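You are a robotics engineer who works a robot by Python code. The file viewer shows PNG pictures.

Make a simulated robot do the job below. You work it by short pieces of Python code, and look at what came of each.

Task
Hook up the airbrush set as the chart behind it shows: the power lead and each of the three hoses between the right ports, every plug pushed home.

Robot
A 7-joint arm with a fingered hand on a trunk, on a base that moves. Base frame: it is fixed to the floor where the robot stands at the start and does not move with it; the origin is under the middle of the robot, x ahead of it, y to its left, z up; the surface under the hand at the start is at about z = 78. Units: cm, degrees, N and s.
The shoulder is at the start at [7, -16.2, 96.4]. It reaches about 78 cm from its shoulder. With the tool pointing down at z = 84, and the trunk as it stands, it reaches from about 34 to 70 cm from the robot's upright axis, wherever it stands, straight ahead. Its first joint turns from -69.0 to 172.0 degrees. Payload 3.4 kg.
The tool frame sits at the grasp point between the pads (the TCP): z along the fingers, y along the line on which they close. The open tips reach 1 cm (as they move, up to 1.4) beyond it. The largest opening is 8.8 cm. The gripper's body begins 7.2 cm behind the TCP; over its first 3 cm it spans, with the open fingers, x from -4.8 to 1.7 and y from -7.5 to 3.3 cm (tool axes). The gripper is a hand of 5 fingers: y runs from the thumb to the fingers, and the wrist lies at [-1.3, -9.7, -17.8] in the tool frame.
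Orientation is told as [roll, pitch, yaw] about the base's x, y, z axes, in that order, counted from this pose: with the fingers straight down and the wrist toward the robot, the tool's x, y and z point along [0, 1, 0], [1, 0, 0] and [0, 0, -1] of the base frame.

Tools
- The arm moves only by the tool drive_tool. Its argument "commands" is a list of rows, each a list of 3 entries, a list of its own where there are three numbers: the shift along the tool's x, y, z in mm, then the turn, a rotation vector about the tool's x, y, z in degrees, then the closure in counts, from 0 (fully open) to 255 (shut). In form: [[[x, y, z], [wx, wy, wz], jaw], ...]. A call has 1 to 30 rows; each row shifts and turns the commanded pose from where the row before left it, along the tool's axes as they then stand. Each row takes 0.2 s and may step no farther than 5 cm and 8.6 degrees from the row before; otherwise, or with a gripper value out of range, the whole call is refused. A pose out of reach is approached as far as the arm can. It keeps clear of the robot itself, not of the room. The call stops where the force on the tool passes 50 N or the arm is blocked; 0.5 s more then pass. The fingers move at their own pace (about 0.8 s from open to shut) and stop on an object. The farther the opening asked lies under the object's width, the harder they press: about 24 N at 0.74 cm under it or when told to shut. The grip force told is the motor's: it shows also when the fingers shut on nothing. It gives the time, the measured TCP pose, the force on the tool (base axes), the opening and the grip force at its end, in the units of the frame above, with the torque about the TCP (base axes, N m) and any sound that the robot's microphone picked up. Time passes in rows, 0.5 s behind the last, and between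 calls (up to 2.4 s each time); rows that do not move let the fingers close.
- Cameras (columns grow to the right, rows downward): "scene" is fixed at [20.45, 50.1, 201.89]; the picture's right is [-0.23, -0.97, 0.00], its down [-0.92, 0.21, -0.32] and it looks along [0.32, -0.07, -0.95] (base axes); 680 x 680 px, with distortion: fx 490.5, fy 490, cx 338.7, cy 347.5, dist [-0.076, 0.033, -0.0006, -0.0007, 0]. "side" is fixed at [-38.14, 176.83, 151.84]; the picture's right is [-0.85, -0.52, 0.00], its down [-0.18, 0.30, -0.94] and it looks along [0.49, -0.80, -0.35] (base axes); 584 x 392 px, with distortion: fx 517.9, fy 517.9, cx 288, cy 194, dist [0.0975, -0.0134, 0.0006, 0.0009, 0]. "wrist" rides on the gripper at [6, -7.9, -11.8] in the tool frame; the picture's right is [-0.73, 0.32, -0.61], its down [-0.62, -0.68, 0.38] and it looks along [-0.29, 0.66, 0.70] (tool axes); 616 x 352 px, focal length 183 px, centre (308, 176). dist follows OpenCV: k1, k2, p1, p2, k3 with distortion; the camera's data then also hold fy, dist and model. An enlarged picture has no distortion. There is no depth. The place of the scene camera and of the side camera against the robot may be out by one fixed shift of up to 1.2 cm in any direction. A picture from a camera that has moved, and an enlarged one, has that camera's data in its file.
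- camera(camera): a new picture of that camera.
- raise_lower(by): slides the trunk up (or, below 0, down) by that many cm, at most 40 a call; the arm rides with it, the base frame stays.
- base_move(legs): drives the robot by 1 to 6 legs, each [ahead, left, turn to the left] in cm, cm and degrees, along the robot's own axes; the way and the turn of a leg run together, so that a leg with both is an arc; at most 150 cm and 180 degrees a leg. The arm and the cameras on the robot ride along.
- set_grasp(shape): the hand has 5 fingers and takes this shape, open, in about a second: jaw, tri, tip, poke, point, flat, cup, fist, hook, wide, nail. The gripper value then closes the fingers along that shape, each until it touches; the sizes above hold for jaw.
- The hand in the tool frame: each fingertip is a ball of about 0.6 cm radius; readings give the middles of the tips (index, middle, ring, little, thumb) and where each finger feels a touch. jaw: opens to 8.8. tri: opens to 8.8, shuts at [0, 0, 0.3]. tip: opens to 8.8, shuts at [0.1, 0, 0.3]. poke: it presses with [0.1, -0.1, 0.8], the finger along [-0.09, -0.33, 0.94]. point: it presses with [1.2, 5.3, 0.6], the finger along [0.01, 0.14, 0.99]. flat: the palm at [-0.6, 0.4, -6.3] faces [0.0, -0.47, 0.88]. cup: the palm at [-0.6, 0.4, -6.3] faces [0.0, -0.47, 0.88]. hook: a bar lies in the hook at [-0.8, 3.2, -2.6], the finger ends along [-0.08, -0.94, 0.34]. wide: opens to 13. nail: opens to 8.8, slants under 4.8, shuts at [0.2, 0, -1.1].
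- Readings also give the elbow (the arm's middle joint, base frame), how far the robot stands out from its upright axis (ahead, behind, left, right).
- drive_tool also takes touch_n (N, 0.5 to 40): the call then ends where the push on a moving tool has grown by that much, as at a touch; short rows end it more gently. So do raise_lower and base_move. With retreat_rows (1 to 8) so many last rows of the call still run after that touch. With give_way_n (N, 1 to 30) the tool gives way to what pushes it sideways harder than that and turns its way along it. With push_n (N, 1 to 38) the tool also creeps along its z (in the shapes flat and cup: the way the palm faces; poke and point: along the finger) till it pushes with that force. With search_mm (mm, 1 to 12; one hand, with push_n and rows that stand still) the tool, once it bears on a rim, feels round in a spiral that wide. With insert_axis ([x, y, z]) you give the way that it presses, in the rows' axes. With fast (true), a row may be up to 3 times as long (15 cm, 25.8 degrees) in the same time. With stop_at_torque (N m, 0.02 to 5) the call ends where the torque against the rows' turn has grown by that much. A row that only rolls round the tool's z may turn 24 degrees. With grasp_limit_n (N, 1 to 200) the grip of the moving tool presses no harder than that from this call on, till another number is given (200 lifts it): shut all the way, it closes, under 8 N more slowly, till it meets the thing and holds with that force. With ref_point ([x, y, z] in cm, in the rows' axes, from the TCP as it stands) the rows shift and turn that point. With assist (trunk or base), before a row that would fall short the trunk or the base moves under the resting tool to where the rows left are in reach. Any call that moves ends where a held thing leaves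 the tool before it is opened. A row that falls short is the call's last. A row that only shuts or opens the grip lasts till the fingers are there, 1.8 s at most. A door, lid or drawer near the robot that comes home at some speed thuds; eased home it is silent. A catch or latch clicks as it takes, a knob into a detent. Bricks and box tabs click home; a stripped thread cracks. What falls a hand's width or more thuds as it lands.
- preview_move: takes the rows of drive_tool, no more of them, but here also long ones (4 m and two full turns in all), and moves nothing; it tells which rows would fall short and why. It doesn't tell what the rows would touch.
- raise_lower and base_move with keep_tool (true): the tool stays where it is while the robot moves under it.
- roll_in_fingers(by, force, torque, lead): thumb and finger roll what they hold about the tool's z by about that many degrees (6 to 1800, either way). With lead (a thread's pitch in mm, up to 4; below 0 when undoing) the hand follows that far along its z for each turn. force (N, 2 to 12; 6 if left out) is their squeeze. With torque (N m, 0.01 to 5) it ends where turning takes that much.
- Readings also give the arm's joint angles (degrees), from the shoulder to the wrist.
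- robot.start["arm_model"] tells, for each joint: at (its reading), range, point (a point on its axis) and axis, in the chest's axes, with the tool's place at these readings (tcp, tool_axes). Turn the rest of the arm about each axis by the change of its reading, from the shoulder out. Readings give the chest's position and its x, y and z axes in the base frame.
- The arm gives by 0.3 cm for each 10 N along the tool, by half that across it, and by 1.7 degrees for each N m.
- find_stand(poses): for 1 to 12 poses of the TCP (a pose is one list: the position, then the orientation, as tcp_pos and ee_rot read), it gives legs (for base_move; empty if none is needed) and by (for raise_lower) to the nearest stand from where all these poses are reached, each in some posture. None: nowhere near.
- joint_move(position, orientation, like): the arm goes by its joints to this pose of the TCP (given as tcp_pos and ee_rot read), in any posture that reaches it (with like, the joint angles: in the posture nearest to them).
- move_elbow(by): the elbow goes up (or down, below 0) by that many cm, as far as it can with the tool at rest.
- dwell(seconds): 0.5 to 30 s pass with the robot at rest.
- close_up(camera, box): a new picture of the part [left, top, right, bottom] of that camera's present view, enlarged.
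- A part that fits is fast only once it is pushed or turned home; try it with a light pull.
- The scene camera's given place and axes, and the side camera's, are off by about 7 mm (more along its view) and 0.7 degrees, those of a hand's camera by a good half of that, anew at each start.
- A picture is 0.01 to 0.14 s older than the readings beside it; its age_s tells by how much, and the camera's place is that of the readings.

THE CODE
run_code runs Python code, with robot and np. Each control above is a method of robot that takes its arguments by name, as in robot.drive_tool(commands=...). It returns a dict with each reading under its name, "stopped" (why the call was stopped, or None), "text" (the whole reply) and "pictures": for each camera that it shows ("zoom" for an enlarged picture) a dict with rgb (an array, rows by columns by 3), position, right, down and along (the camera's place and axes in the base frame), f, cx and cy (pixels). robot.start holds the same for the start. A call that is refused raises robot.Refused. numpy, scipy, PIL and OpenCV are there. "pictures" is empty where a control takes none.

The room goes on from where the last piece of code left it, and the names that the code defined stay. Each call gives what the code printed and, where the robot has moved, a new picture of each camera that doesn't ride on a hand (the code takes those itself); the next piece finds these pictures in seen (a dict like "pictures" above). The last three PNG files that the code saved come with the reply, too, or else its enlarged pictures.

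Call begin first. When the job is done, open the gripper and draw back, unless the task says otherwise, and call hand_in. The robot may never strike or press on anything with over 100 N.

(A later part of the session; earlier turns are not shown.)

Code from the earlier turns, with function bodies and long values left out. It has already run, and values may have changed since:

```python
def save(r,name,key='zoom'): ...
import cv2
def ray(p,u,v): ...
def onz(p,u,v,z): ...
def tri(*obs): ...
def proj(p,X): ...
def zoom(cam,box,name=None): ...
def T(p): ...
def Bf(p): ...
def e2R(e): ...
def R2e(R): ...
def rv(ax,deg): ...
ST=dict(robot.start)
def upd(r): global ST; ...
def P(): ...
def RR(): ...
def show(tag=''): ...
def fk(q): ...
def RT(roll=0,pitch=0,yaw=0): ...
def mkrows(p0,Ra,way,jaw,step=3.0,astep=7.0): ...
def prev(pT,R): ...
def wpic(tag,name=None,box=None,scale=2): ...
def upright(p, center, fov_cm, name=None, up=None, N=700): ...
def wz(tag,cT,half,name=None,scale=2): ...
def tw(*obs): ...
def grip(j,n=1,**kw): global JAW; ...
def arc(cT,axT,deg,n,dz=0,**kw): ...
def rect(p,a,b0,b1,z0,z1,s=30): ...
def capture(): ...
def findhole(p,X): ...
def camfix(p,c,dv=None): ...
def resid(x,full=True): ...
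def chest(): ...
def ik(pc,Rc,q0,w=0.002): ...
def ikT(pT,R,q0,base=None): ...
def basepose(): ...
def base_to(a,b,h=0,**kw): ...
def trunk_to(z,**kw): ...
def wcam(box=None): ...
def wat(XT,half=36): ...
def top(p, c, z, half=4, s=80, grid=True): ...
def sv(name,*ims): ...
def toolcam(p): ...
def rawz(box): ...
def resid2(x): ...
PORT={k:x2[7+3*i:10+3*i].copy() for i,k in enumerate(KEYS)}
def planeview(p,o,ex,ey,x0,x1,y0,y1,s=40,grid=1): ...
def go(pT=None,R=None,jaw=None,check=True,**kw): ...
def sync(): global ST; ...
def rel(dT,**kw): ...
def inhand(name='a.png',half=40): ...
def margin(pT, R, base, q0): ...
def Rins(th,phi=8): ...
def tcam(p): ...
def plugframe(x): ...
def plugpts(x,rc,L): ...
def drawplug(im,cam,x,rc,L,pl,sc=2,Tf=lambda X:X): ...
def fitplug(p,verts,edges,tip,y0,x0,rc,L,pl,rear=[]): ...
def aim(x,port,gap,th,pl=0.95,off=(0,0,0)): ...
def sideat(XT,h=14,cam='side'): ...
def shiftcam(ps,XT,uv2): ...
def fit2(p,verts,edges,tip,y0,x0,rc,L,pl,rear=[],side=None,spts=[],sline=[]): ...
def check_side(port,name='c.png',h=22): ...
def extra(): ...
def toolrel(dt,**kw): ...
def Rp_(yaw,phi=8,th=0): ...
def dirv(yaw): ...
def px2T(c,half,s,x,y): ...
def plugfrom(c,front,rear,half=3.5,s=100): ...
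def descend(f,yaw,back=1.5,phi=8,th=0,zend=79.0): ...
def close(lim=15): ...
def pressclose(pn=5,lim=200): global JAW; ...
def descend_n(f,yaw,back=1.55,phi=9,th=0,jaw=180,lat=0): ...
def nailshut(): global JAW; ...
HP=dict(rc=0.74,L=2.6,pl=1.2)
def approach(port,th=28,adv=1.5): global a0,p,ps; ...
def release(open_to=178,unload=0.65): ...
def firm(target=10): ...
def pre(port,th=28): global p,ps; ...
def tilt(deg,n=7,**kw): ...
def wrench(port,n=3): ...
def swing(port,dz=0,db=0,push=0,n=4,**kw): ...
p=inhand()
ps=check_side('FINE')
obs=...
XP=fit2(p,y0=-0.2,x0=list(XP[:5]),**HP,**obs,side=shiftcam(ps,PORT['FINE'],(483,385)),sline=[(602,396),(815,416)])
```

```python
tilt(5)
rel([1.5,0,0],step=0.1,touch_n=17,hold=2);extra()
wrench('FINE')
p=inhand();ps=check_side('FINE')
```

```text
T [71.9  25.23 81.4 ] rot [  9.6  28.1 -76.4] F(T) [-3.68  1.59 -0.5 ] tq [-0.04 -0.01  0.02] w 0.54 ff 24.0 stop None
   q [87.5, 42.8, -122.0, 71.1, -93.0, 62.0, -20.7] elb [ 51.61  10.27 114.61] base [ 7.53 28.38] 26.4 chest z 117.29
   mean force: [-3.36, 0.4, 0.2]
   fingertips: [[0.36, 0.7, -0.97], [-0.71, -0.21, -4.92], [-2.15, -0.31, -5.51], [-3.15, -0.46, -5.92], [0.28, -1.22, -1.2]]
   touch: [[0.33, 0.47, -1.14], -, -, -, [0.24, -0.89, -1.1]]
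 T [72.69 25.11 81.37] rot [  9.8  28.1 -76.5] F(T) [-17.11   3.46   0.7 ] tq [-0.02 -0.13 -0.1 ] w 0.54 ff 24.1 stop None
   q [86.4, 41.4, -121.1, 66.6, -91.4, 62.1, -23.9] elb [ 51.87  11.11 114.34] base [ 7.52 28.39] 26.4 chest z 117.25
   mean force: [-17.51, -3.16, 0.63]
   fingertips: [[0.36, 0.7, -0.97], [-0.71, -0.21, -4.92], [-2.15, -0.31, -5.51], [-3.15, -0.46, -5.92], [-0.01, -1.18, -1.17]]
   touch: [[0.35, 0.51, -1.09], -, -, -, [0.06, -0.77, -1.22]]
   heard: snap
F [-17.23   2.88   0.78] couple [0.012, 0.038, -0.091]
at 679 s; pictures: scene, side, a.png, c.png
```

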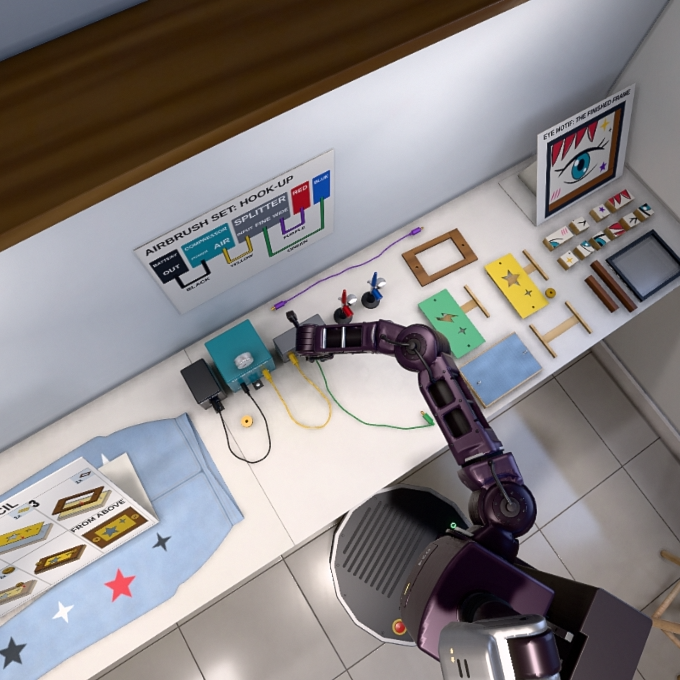

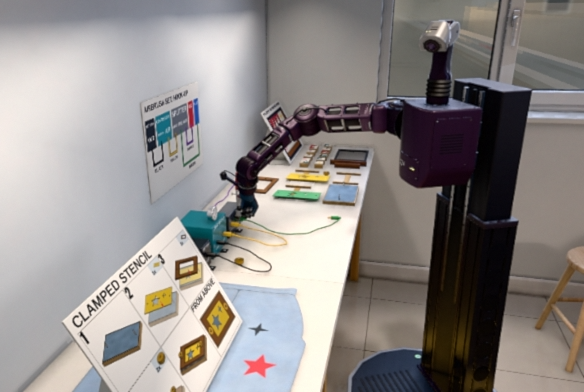

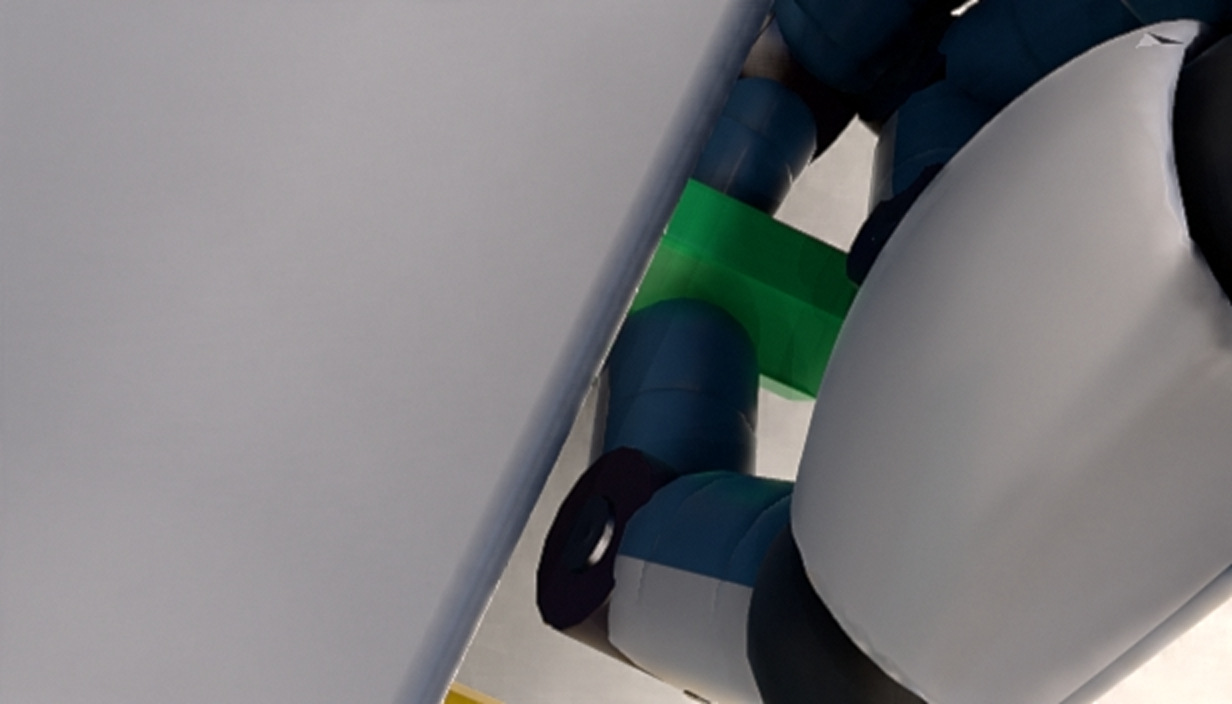

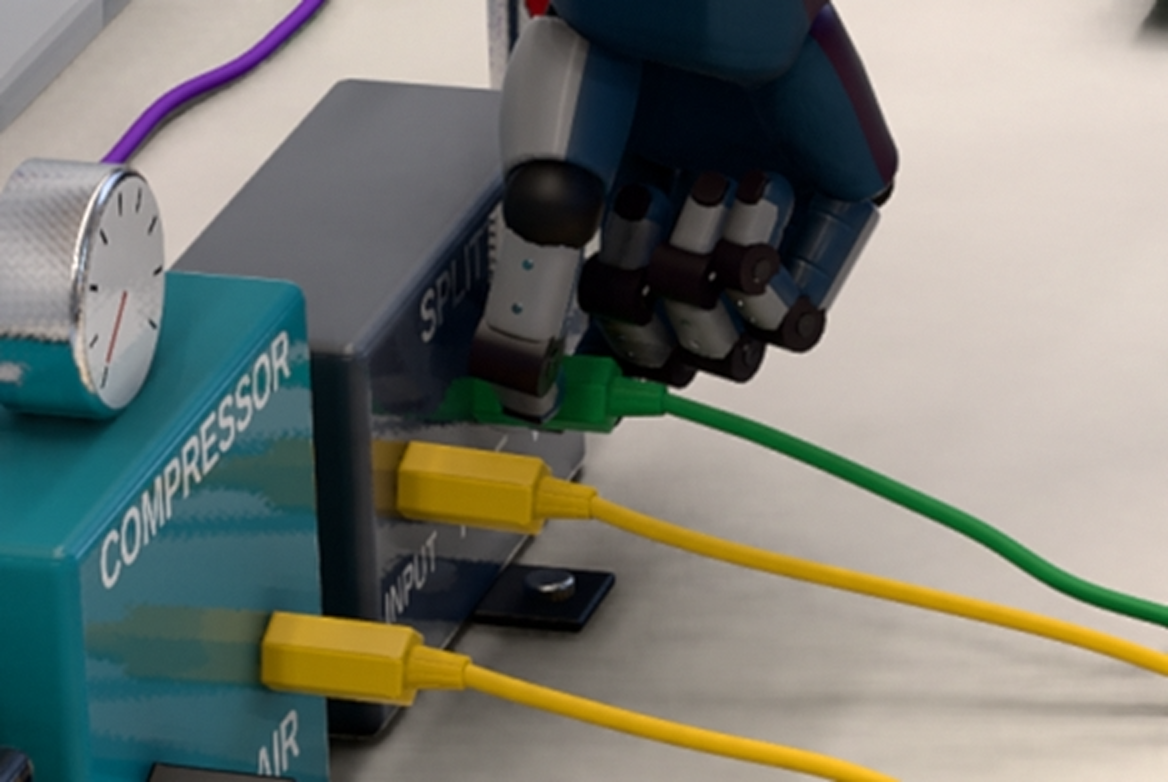

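```python
release(open_to=185,unload=0.65)
ps=check_side('FINE')
pz=zoom('scene',[290,300,470,480],'a.png')
```

```text
T [72.59 25.47 81.28] rot [  9.9  28.  -76.3] F(T) [-8.14  1.54  0.8 ] tq [-0.01 -0.09  0.  ] w 0.56 ff 24.0 stop None
   q [86.7, 41.8, -121.3, 68.1, -92.1, 62.1, -22.7] elb [ 51.79  10.93 114.41] base [ 7.53 28.38] 26.4 chest z 117.33
 T [72.67 25.2  81.16] rot [  9.6  28.1 -76.3] F(T) [-0.26 -0.44  1.6 ] tq [-0.03  0.01 -0.01] w 1.73 ff 0.1 stop None
   q [86.8, 41.8, -121.2, 68.0, -92.0, 62.2, -22.7] elb [ 51.67  10.54 114.42] base [ 7.53 28.38] 26.4 chest z 117.22
   mean force: [-1.93, -0.12, 0.64]
   fingertips: [[0.16, 1.47, -1.05], [-0.73, -0.36, -4.26], [-2.15, -0.49, -4.99], [-3.02, -0.61, -5.55], [0.19, -1.5, -1.09]]
   touch: [-, [-0.9, 0.01, -2.19], -, -, -]
 T [72.71 25.16 81.34] rot [  9.6  28.1 -76.4] F(T) [ 0.01 -2.44  2.4 ] tq [0.02 0.08 0.02] w 2.3 ff 0.1 stop None
   q [86.8, 41.8, -121.2, 68.1, -92.0, 62.2, -22.8] elb [ 51.67  10.54 114.42] base [ 7.53 28.38] 26.4 chest z 117.22
   mean force: [0.27, -0.71, 2.19]
   fingertips: [[0.07, 1.84, -1.03], [-0.84, -0.29, -3.91], [-2.05, -0.51, -4.75], [-3.05, -0.66, -5.18], [0.1, -1.85, -1.15]]
   touch: [-, [-0.99, 0.09, -2.06], -, -, -]
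 T [72.44 25.14 81.23] rot [  9.6  28.2 -76.3] F(T) [-0.35 -0.41  0.6 ] tq [-0.    0.02  0.  ] w 2.33 ff 0.0 stop None
   q [86.9, 42.3, -121.3, 69.0, -92.4, 62.1, -22.3] elb [ 51.5   10.48 114.57] base [ 7.53 28.38] 26.4 chest z 117.22
 T [71.66 23.61 84.33] rot [  9.6  28.1 -76.3] F(T) [0.51 0.56 0.9 ] tq [-0.02  0.03  0.03] w 2.33 ff 0.0 stop None
   q [91.7, 47.2, -121.6, 76.4, -93.7, 65.3, -20.8] elb [ 51.03   8.14 116.63] base [ 7.53 28.38] 26.4 chest z 117.22
 T [67.58 23.69 89.31] rot [  9.8  28.2 -76.4] F(T) [ 0.12 -0.25 -0.5 ] tq [ 0.03  0.04 -0.01] w 2.33 ff 0.1 stop None
   q [98.5, 53.7, -121.1, 92.8, -97.1, 71.7, -12.1] elb [ 50.11   4.7  119.92] base [ 7.53 28.38] 26.4 chest z 118.29
at 687 s; pictures: scene, side, c.png, a.png
```

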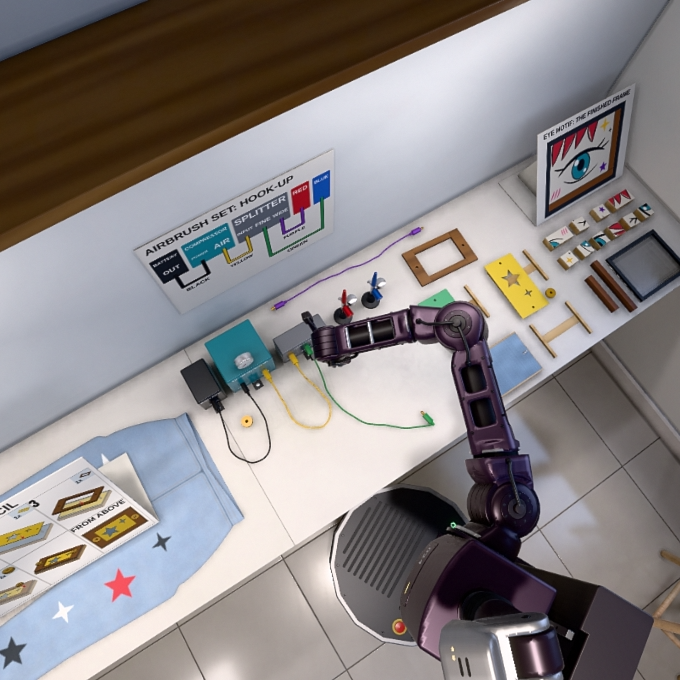

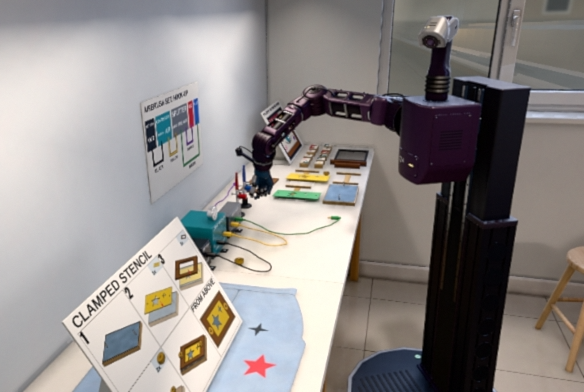

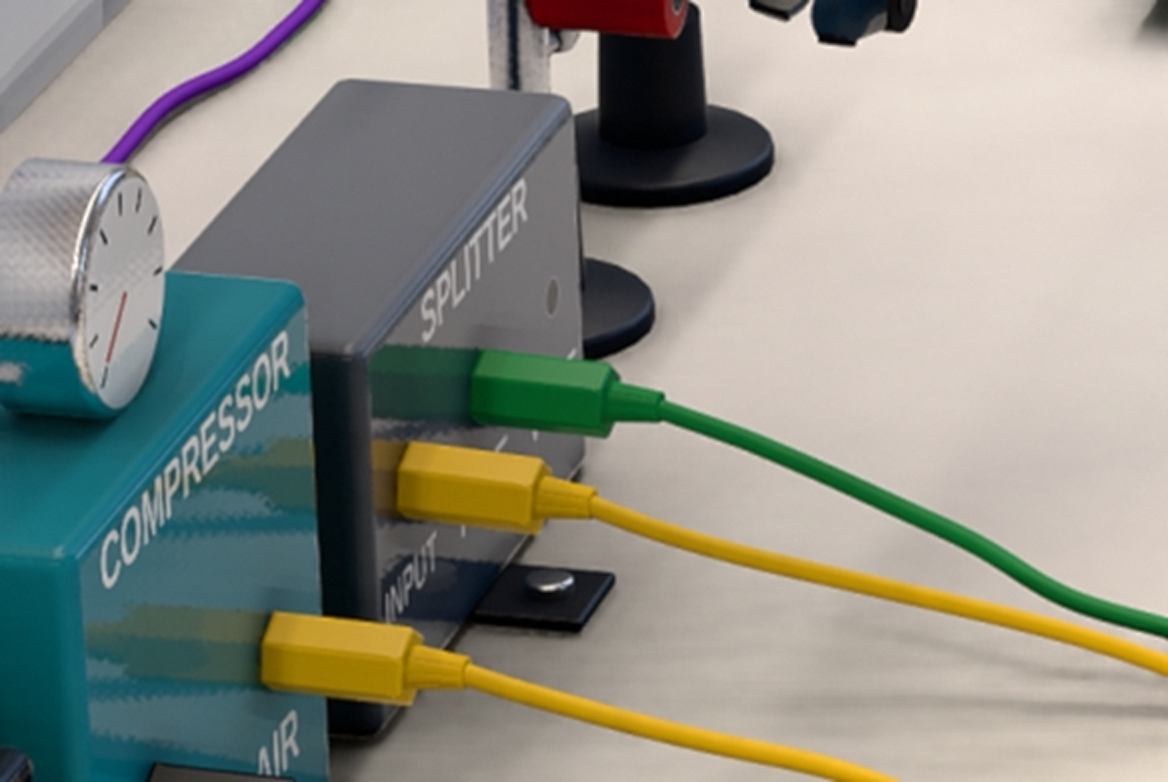

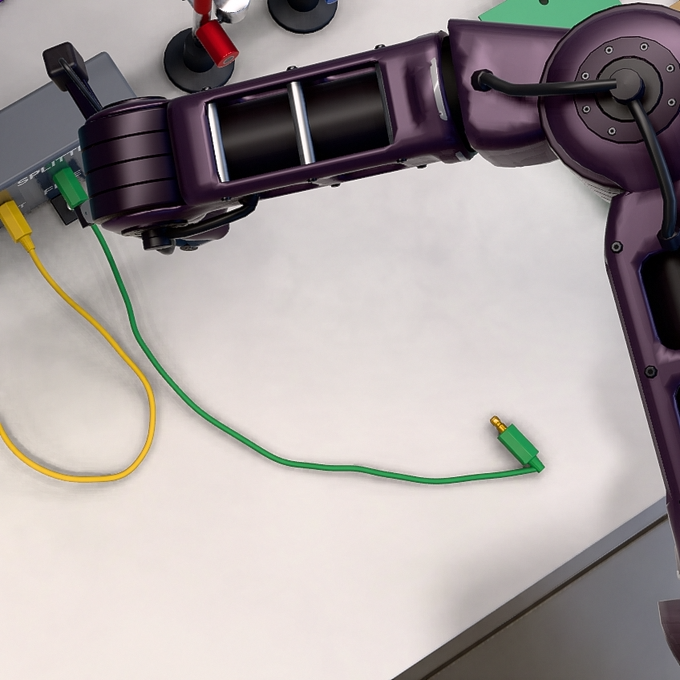

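```python
print(T(onz(pz,505,432,78.7)),T(onz(pz,531,459,78.7)))
q=np.array(ST['joint angles'])
for b in [(-8,12,26,122),(-12,12,26,122),(-14,10,26,124),(-10,15,35,122),(-8,10,35,122),(-10,5,35,122),(-10,18,15,124)]:
  out=[]
  for z in (77.6,84):
    qq,e,m=margin(np.array([41.5,8,z]),Rp_(-85,9,0),b,q);out.append((np.round(qq).tolist(),e,m))
  print(b,out)
```

```text
[44.37  9.48 78.7 ] [41.93  9.05 78.7 ]
(-8, 12, 26, 122) [([82.0, 27.0, -140.0, 89.0, -107.0, 74.0, 9.0], 0.01, 6.5), ([95.0, 28.0, -144.0, 100.0, -101.0, 76.0, 10.0], 0.01, 2.5)]
(-12, 12, 26, 122) [([81.0, 27.0, -137.0, 79.0, -105.0, 74.0, -1.0], 0.01, 7.0), ([93.0, 29.0, -142.0, 91.0, -100.0, 75.0, 1.0], 0.01, 4.6)]
(-14, 10, 26, 124) [([76.0, 22.0, -134.0, 66.0, -104.0, 73.0, -8.0], 0.01, 7.6), ([88.0, 25.0, -140.0, 80.0, -98.0, 75.0, -5.0], 0.01, 6.0)]
(-10, 15, 35, 122) [([81.0, 45.0, -137.0, 94.0, -114.0, 75.0, 7.0], 0.01, 6.3), ([95.0, 48.0, -145.0, 104.0, -109.0, 78.0, 7.0], 0.01, 2.4)]
(-8, 10, 35, 122) [([82.0, 36.0, -140.0, 93.0, -107.0, 75.0, 12.0], 0.01, 6.3), ([95.0, 37.0, -145.0, 104.0, -102.0, 77.0, 13.0], 0.01, 1.8)]
(-10, 5, 35, 122) [([82.0, 27.0, -139.0, 82.0, -100.0, 74.0, 6.0], 0.01, 6.6), ([94.0, 29.0, -144.0, 93.0, -95.0, 76.0, 8.0], 0.01, 3.4)]
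(-10, 18, 15, 124) [([77.0, 22.0, -136.0, 78.0, -112.0, 73.0, -3.0], 0.01, 7.6), ([90.0, 24.0, -141.0, 90.0, -106.0, 75.0, -1.0], 0.01, 5.9)]
at 687 s; pictures: none, as the robot has not moved
```

```python
trunk_to(124)
base_to(-13,11,26)
sync();go([41,8.3,83],Rp_(-82,9,4),jaw=185,step=1.5,astep=5,touch_n=5);sync()
c=np.array([42,8.3]);sv('b.png',top(wat(list(c)+[78.6],40),c,78.68,half=3.5,s=100))
p=wcam();sv('a.png',cv2.resize(p['rgb'],None,fx=1.5,fy=1.5))
```

```text
trunk T [67.46 23.89 95.13] rot [  9.7  28.2 -76.5] F(T) [-0.28  0.41  0.9 ] tq [-0.01 -0.01 -0.04] w 2.33 ff 0.1 stop None
   q [99.7, 53.4, -122.5, 93.0, -96.3, 71.3, -12.1] elb [ 49.92   4.82 125.83] base [ 7.53 28.38] 26.4 chest z 123.83
base T [47.02  6.26 95.  ] rot [  9.6  28.2 -76.4] F(T) [-0.95  0.33  0.2 ] tq [-0.01 -0.02 -0.02] w 2.33 ff 0.2 stop None
   q [99.9, 53.4, -122.4, 93.1, -96.3, 71.5, -12.1] elb [ 29.07 -12.81 125.65] base [-13.    10.52] 26.3 chest z 123.77
 T [40.79  8.27 83.13] rot [  9.1   4.3 -63.2] F(T) [ 0.12 -0.25  0.  ] tq [ 0.03 -0.    0.  ] w 2.33 ff 0.1 stop None
   q [84.5, 32.8, -130.5, 88.6, -109.3, 78.2, -2.0] elb [ 31.03  -2.11 119.49] base [-13.02  10.5 ] 26.3 chest z 123.76
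at 696 s; pictures: scene, side, b.png, a.png
```

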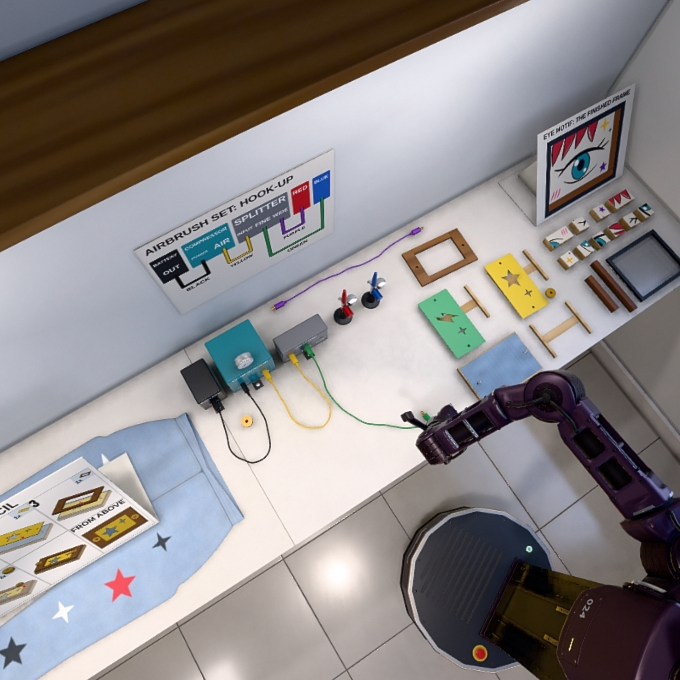

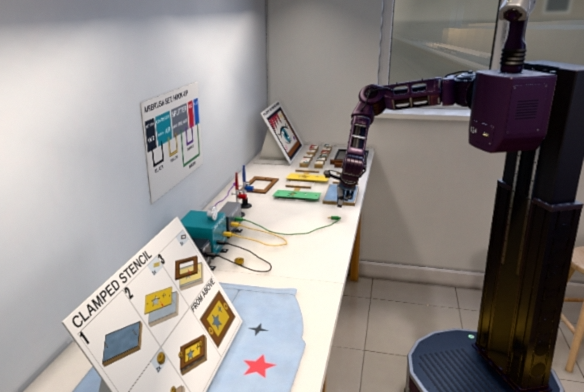

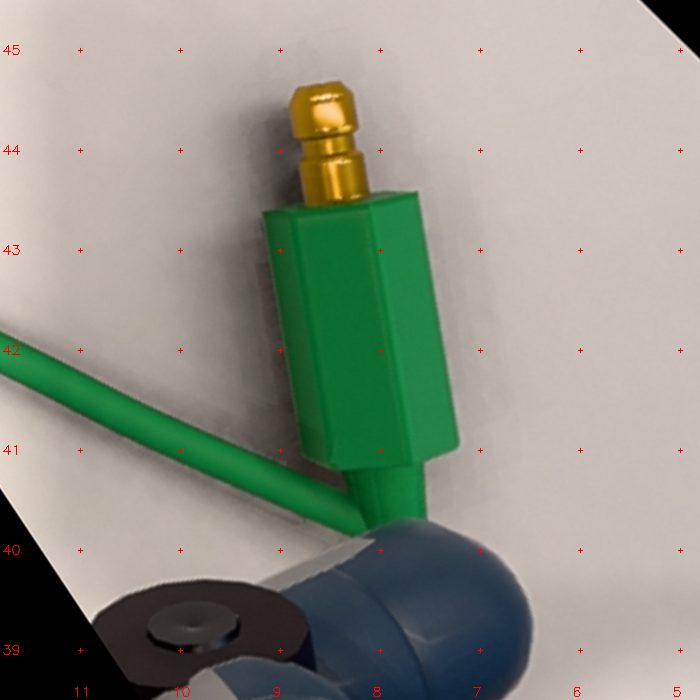

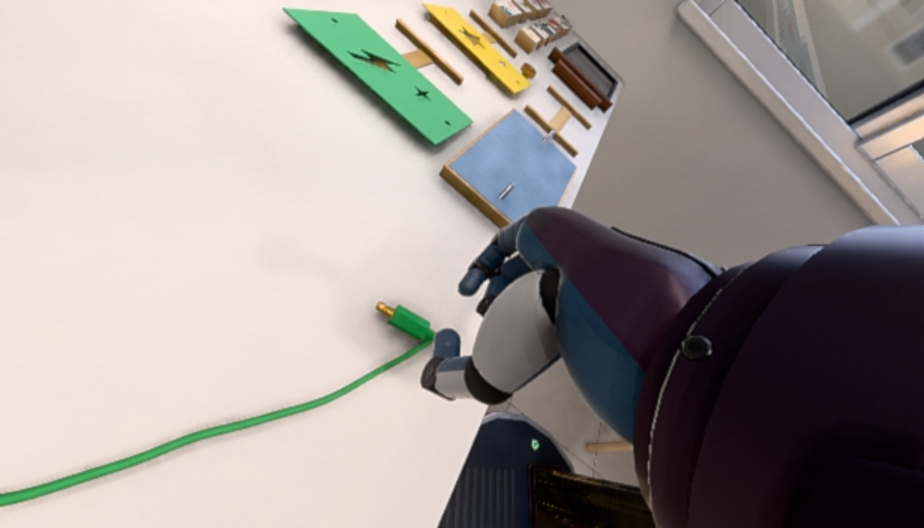

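```python
f,yaw=plugfrom(c,(341,203),(380,456))
g=descend_n(f+0.1*dirv(yaw)[:2],yaw,back=1.55,phi=9,jaw=188,lat=0.15);extra()
```

```text
front [43.47  8.39] yaw -81.23682087441289 len 2.5598828098176694
 T [41.88  7.98 79.89] rot [  8.7  -0.1 -62.1] F(T) [-0.38  0.45  0.1 ] tq [0.01 0.04 0.03] w 2.33 ff 0.0 stop None
   q [79.2, 27.7, -131.4, 78.3, -109.5, 77.8, -5.4] elb [ 30.7    0.17 116.32] base [-13.02  10.5 ] 26.3 chest z 123.76
 T [41.92  7.89 78.12] rot [  9.1   0.2 -62.6] F(T) [ 0.31 -0.32  0.8 ] tq [0.02 0.   0.01] w 2.33 ff 0.1 stop None
   q [76.6, 26.6, -131.2, 74.5, -109.8, 75.9, -5.9] elb [ 30.41   0.4  115.26] base [-13.02  10.5 ] 26.3 chest z 123.76
 T [42.02  8.03 77.78] rot [  9.4  -0.2 -62.1] F(T) [0.07 0.19 0.3 ] tq [-0.01  0.    0.01] w 2.33 ff 0.0 stop None
   q [75.9, 26.0, -131.4, 73.5, -110.4, 75.5, -5.9] elb [ 30.14   0.76 115.17] base [-13.02  10.5 ] 26.3 chest z 123.76
   fingertips: [[0.07, 1.84, -1.03], [-0.78, -0.32, -3.89], [-2.04, -0.54, -4.59], [-3.05, -0.66, -5.18], [0.1, -1.89, -1.12]]
at 700 s; pictures: scene, side, b.png
```

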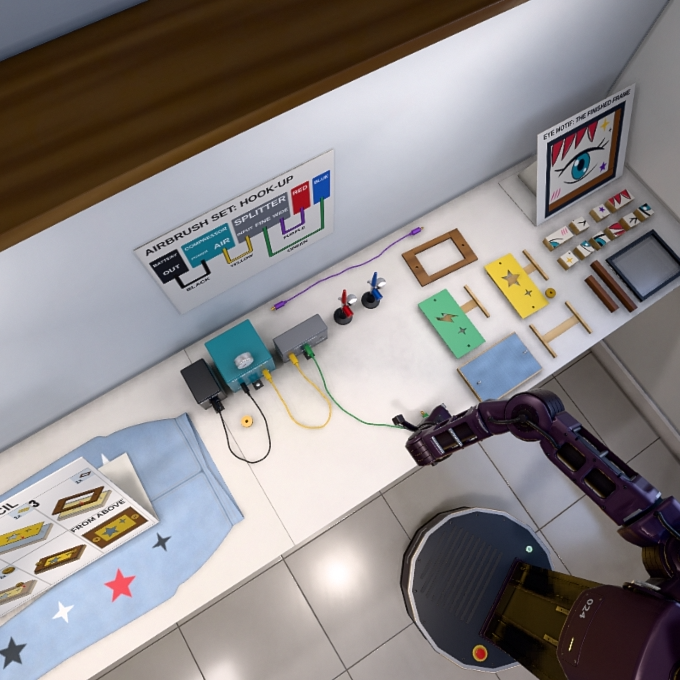

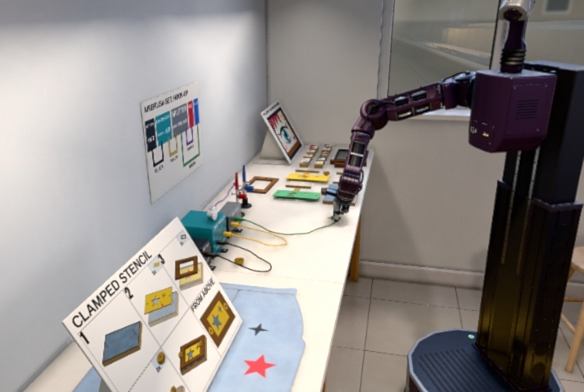

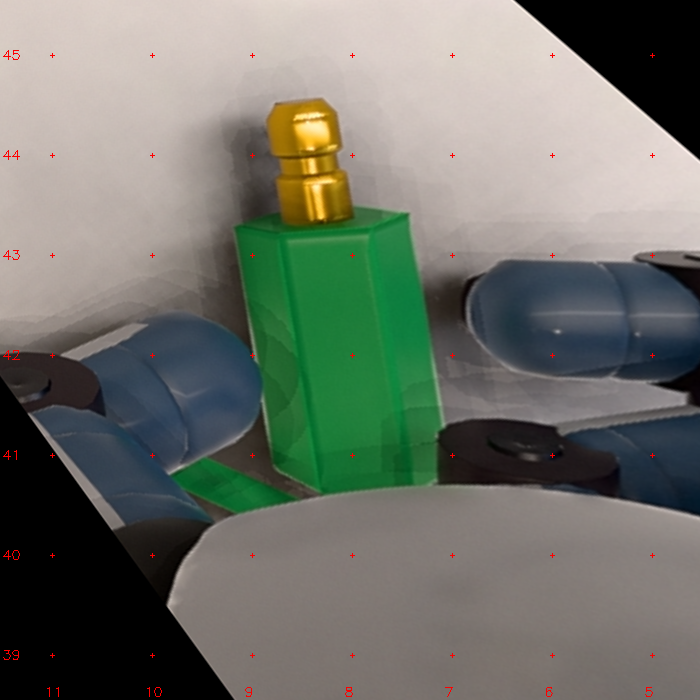

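```python
sync();rel(-0.25*dirv(yaw),step=0.1)
nailshut();firm(10)
p=inhand()
```

```text
T [41.98  8.04 77.73] rot [  9.4  -0.2 -62.1] F(T) [ 1.08  0.37 -0.5 ] tq [ 0.03 -0.01  0.01] w 2.33 ff 0.1 stop None
   q [75.9, 26.1, -131.4, 74.0, -110.5, 75.7, -5.5] elb [ 30.35   0.71 114.93] base [-13.02  10.5 ] 26.3 chest z 123.76
 T [41.95  8.08 77.56] rot [  9.5  -0.1 -62.1] F(T) [-0.97  0.55  1.9 ] tq [0.03 0.02 0.01] w 2.36 ff 0.0 stop None
   q [75.5, 26.0, -131.4, 73.5, -110.6, 75.4, -5.6] elb [ 30.56   0.92 114.66] base [-13.02  10.5 ] 26.3 chest z 123.67
   mean force: [-0.58, 0.02, 1.8]
   fingertips: [[0.17, 1.8, -1.01], [-0.78, -0.32, -3.89], [-2.04, -0.54, -4.59], [-3.05, -0.66, -5.18], [0.2, -1.79, -1.16]]
   touch: [[-0.25, 1.44, -0.46], -, -, -, -]
 T [41.99  8.12 77.58] rot [  9.4  -0.1 -62.1] F(T) [-0.06  0.76  2.9 ] tq [ 0.02  0.03 -0.01] w 0.87 ff 5.0 stop None
   q [75.5, 25.9, -131.3, 73.5, -110.6, 75.4, -5.6] elb [ 30.56   0.92 114.66] base [-13.02  10.5 ] 26.3 chest z 123.66
   mean force: [-0.09, 0.83, 2.81]
   fingertips: [[0.29, 0.81, -1.1], [-0.72, -0.3, -4.71], [-2.07, -0.48, -5.29], [-3.07, -0.6, -5.84], [0.04, -1.4, -1.12]]
   touch: [[0.28, 0.48, -1.15], -, -, -, [0.08, -0.96, -0.9]]
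 T [42.18  8.12 79.06] rot [  9.4  -0.2 -62.1] F(T) [-0.09  0.66  0.6 ] tq [0.03 0.01 0.05] w 0.85 ff 4.8 stop None
   q [77.8, 27.1, -131.2, 76.6, -110.3, 77.0, -5.2] elb [ 30.75   0.37 115.89] base [-13.02  10.5 ] 26.3 chest z 123.67
   mean force: [-0.23, 0.16, 0.21]
   fingertips: [[0.29, 0.81, -1.1], [-0.72, -0.3, -4.71], [-2.07, -0.48, -5.29], [-3.07, -0.6, -5.84], [0.04, -1.4, -1.12]]
   touch: [[0.32, 0.49, -1.3], -, -, -, [0.15, -0.93, -1.01]]
 T [42.17  8.12 79.05] rot [  9.4  -0.2 -62.1] F(T) [ 0.09 -0.03 -0.7 ] tq [ 0.03 -0.03  0.01] w 0.74 ff 8.4 stop None
   q [77.8, 27.1, -131.2, 76.6, -110.3, 77.0, -5.2] elb [ 30.36   0.45 115.45] base [-13.02  10.5 ] 26.3 chest z 123.67
   mean force: [-0.07, -0.01, 0.19]
   fingertips: [[0.39, 0.83, -1.13], [-0.72, -0.23, -4.88], [-2.09, -0.42, -5.47], [-3.09, -0.48, -5.88], [0.09, -1.3, -1.12]]
   touch: [[0.29, 0.37, -1.2], -, -, -, [0.19, -0.96, -1.0]]
 T [42.18  8.13 79.05] rot [  9.4  -0.2 -62.1] F(T) [ 0.28 -0.41  0.1 ] tq [ 0.    0.01 -0.03] w 0.72 ff 10.6 stop None
   q [77.8, 27.1, -131.2, 76.6, -110.3, 77.0, -5.2] elb [ 30.36   0.45 115.45] base [-13.02  10.5 ] 26.3 chest z 123.67
   mean force: [0.39, -0.1, -0.12]
   fingertips: [[0.27, 0.75, -1.01], [-0.72, -0.23, -4.88], [-2.09, -0.42, -5.47], [-3.09, -0.48, -5.88], [0.09, -1.3, -1.12]]
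   touch: [[0.17, 0.38, -1.18], -, -, -, [0.19, -0.89, -1.1]]
at 707 s; pictures: scene, side, a.png
```

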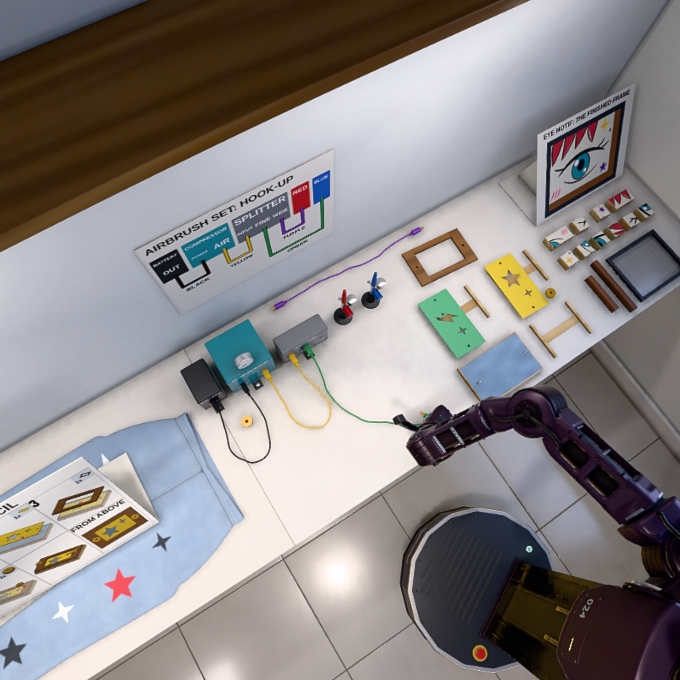

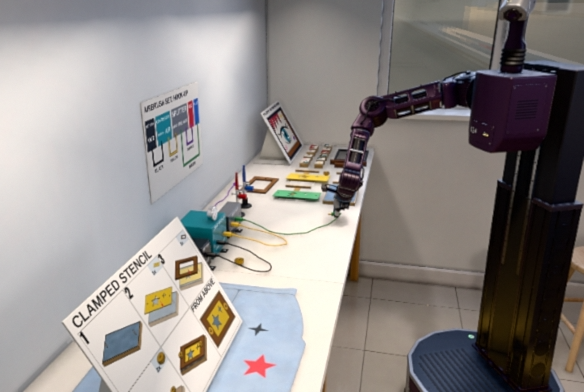

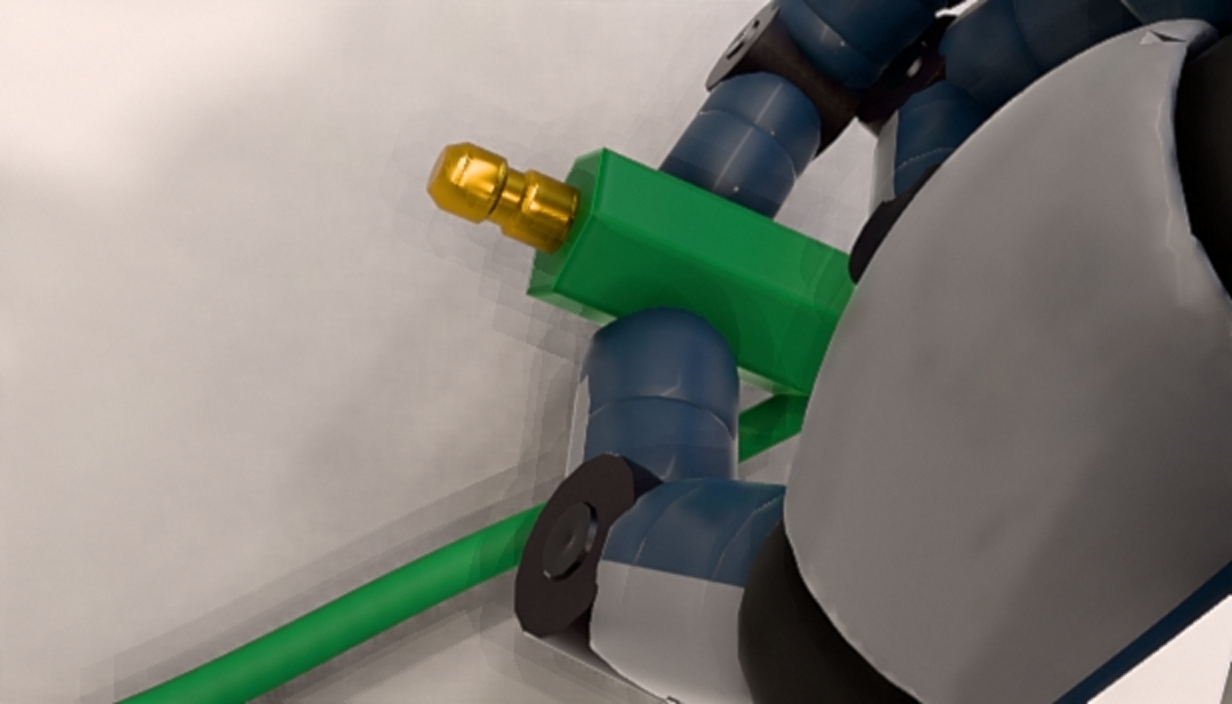

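```python
sync();go([47,7,84],Rp_(-88,9,22),step=0.8,astep=4,touch_n=5)
base_to(-3,8,26)
extra()
p=inhand()
pz=zoom('scene',[290,280,470,460],'b.png')
```

```text
T [46.8   6.82 84.07] rot [  8.8  21.9 -68.9] F(T) [-0.28  0.41  0.3 ] tq [ 0.04  0.01 -0.02] w 0.72 ff 10.6 stop None
   q [83.8, 43.5, -122.8, 79.6, -103.1, 63.7, -16.7] elb [ 30.74  -7.6  119.37] base [-13.02  10.5 ] 26.3 chest z 123.67
base T [56.9   4.26 83.96] rot [  8.8  21.9 -68.9] F(T) [ 0.38 -0.45  0.3 ] tq [-0.01  0.03 -0.03] w 0.72 ff 10.6 stop None
   q [83.8, 43.4, -122.8, 79.4, -103.1, 63.7, -16.8] elb [ 40.61 -10.45 119.71] base [-2.9   7.87] 26.0 chest z 123.66
   fingertips: [[0.27, 0.75, -1.01], [-0.72, -0.23, -4.88], [-2.09, -0.42, -5.47], [-3.09, -0.48, -5.88], [0.17, -1.37, -1.21]]
   touch: [[0.31, 0.4, -1.26], -, -, -, [0.22, -0.87, -1.18]]
at 712 s; pictures: scene, side, a.png, b.png
```

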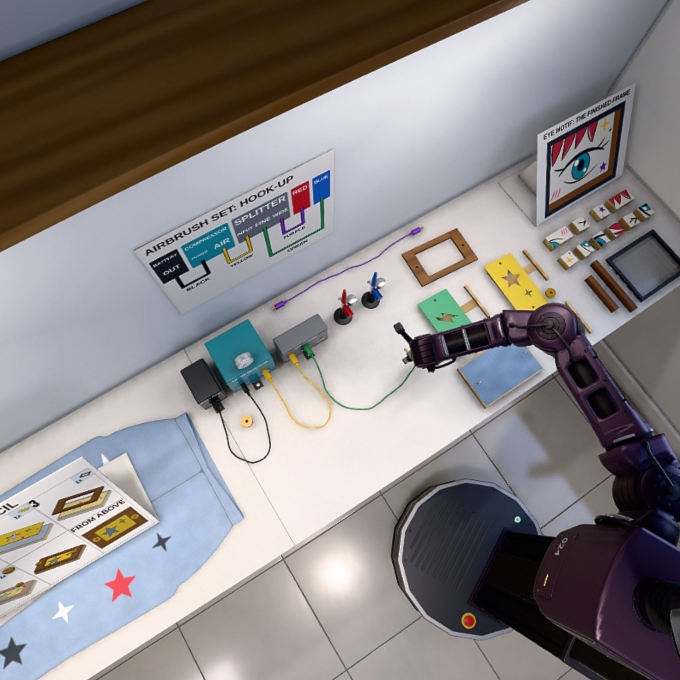

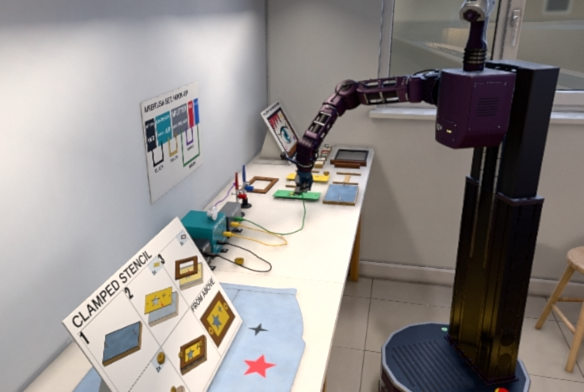

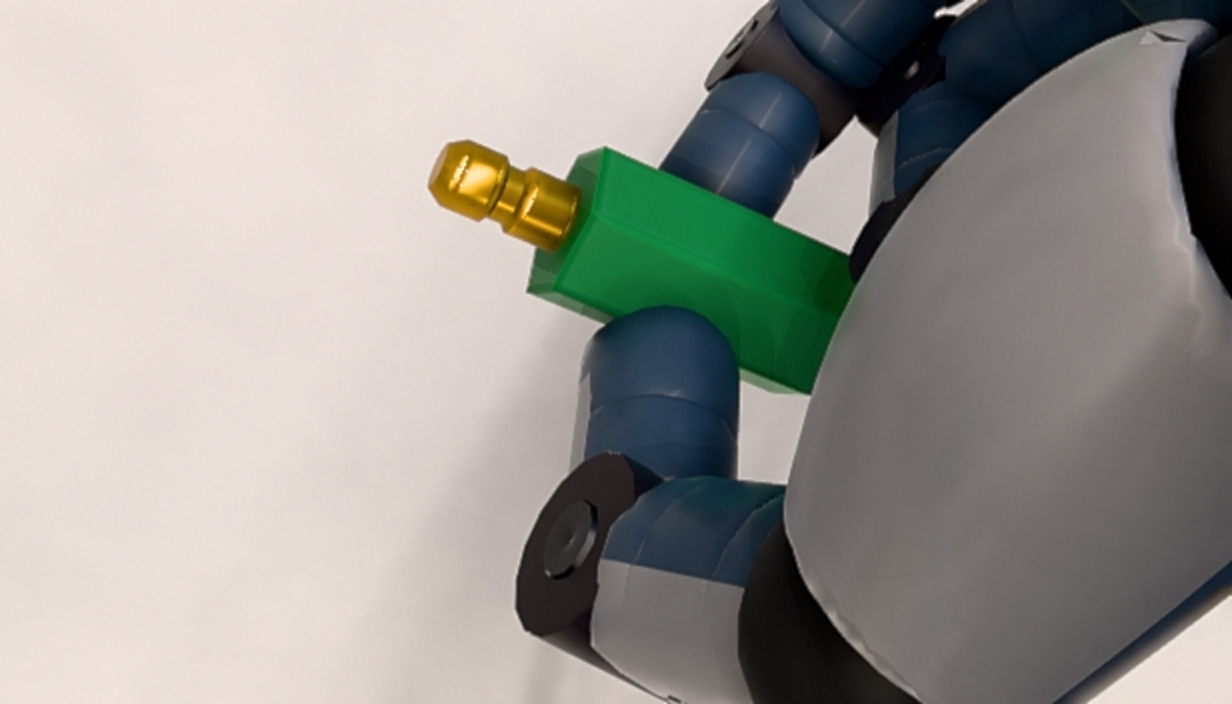

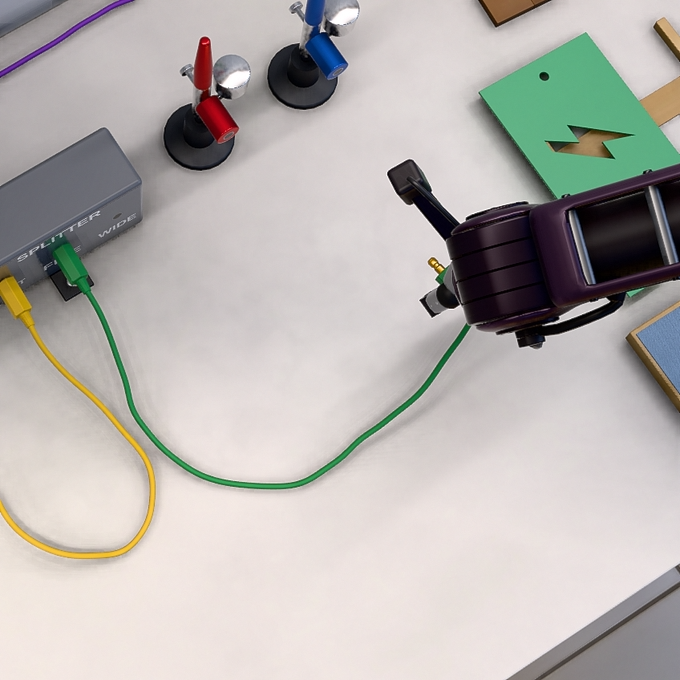

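```python
base_to(5,6,26)
base_to(8,6,26,keep_tool=True)
trunk_to(121,keep_tool=True)
sync();go([66,2.5,84.5],Rp_(262,9,28),step=0.8,astep=3,touch_n=5);extra()
sync();p=inhand();ps=check_side('BLUE')
pw=wat(PORT['BLUE'],30);sv('b.png',cv2.resize(pw['rgb'],None,fx=2,fy=2,interpolation=cv2.INTER_CUBIC));print(proj(pw,Bf(PORT['BLUE']))*2,proj(ps,Bf(PORT['BLUE']))*2)
```

```text
base T [64.75  2.63 83.88] rot [  8.8  21.9 -68.9] F(T) [-0.13 -0.06  0.2 ] tq [ 0.01  0.03 -0.02] w 0.72 ff 10.8 stop None
   q [83.8, 43.4, -122.8, 79.4, -103.1, 63.7, -16.8] elb [ 48.35 -12.31 119.31] base [5.4  6.11] 26.3 chest z 123.71
base T [64.73  2.53 84.04] rot [  9.   21.9 -68.8] F(T) [0.01 0.95 0.1 ] tq [ 0.03 -0.    0.02] w 0.68 ff 11.2 stop None
   q [84.5, 45.5, -123.6, 87.3, -106.6, 64.8, -10.3] elb [ 50.79 -13.16 119.86] base [7.86 6.37] 26.1 chest z 123.8
trunk T [64.75  2.55 84.04] rot [  8.9  22.  -68.8] F(T) [ 0.66  0.09 -0.6 ] tq [-0.03 -0.01  0.02] w 0.67 ff 11.0 stop None
   q [89.0, 47.6, -123.5, 91.4, -105.0, 68.2, -10.7] elb [ 50.41 -14.2  118.67] base [7.85 6.36] 26.1 chest z 120.62
 T [65.96  2.58 84.36] rot [  8.9  28.  -79.1] F(T) [-0.03  0.22 -1.  ] tq [-0.04 -0.01  0.02] w 0.68 ff 11.2 stop None
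   q [87.8, 49.7, -120.4, 88.9, -101.3, 65.4, -6.2] elb [ 50.27 -15.56 118.22] base [7.85 6.37] 26.1 chest z 120.62
   fingertips: [[0.44, 0.71, -1.08], [-0.72, -0.23, -4.88], [-2.09, -0.42, -5.47], [-3.09, -0.48, -5.88], [0.18, -1.34, -1.14]]
   touch: [[0.38, 0.42, -1.17], -, -, -, [0.34, -0.89, -1.03]]
[622.59 361.75] [502.59 389.17]
at 718 s; pictures: scene, side, a.png, c.png, b.png
```

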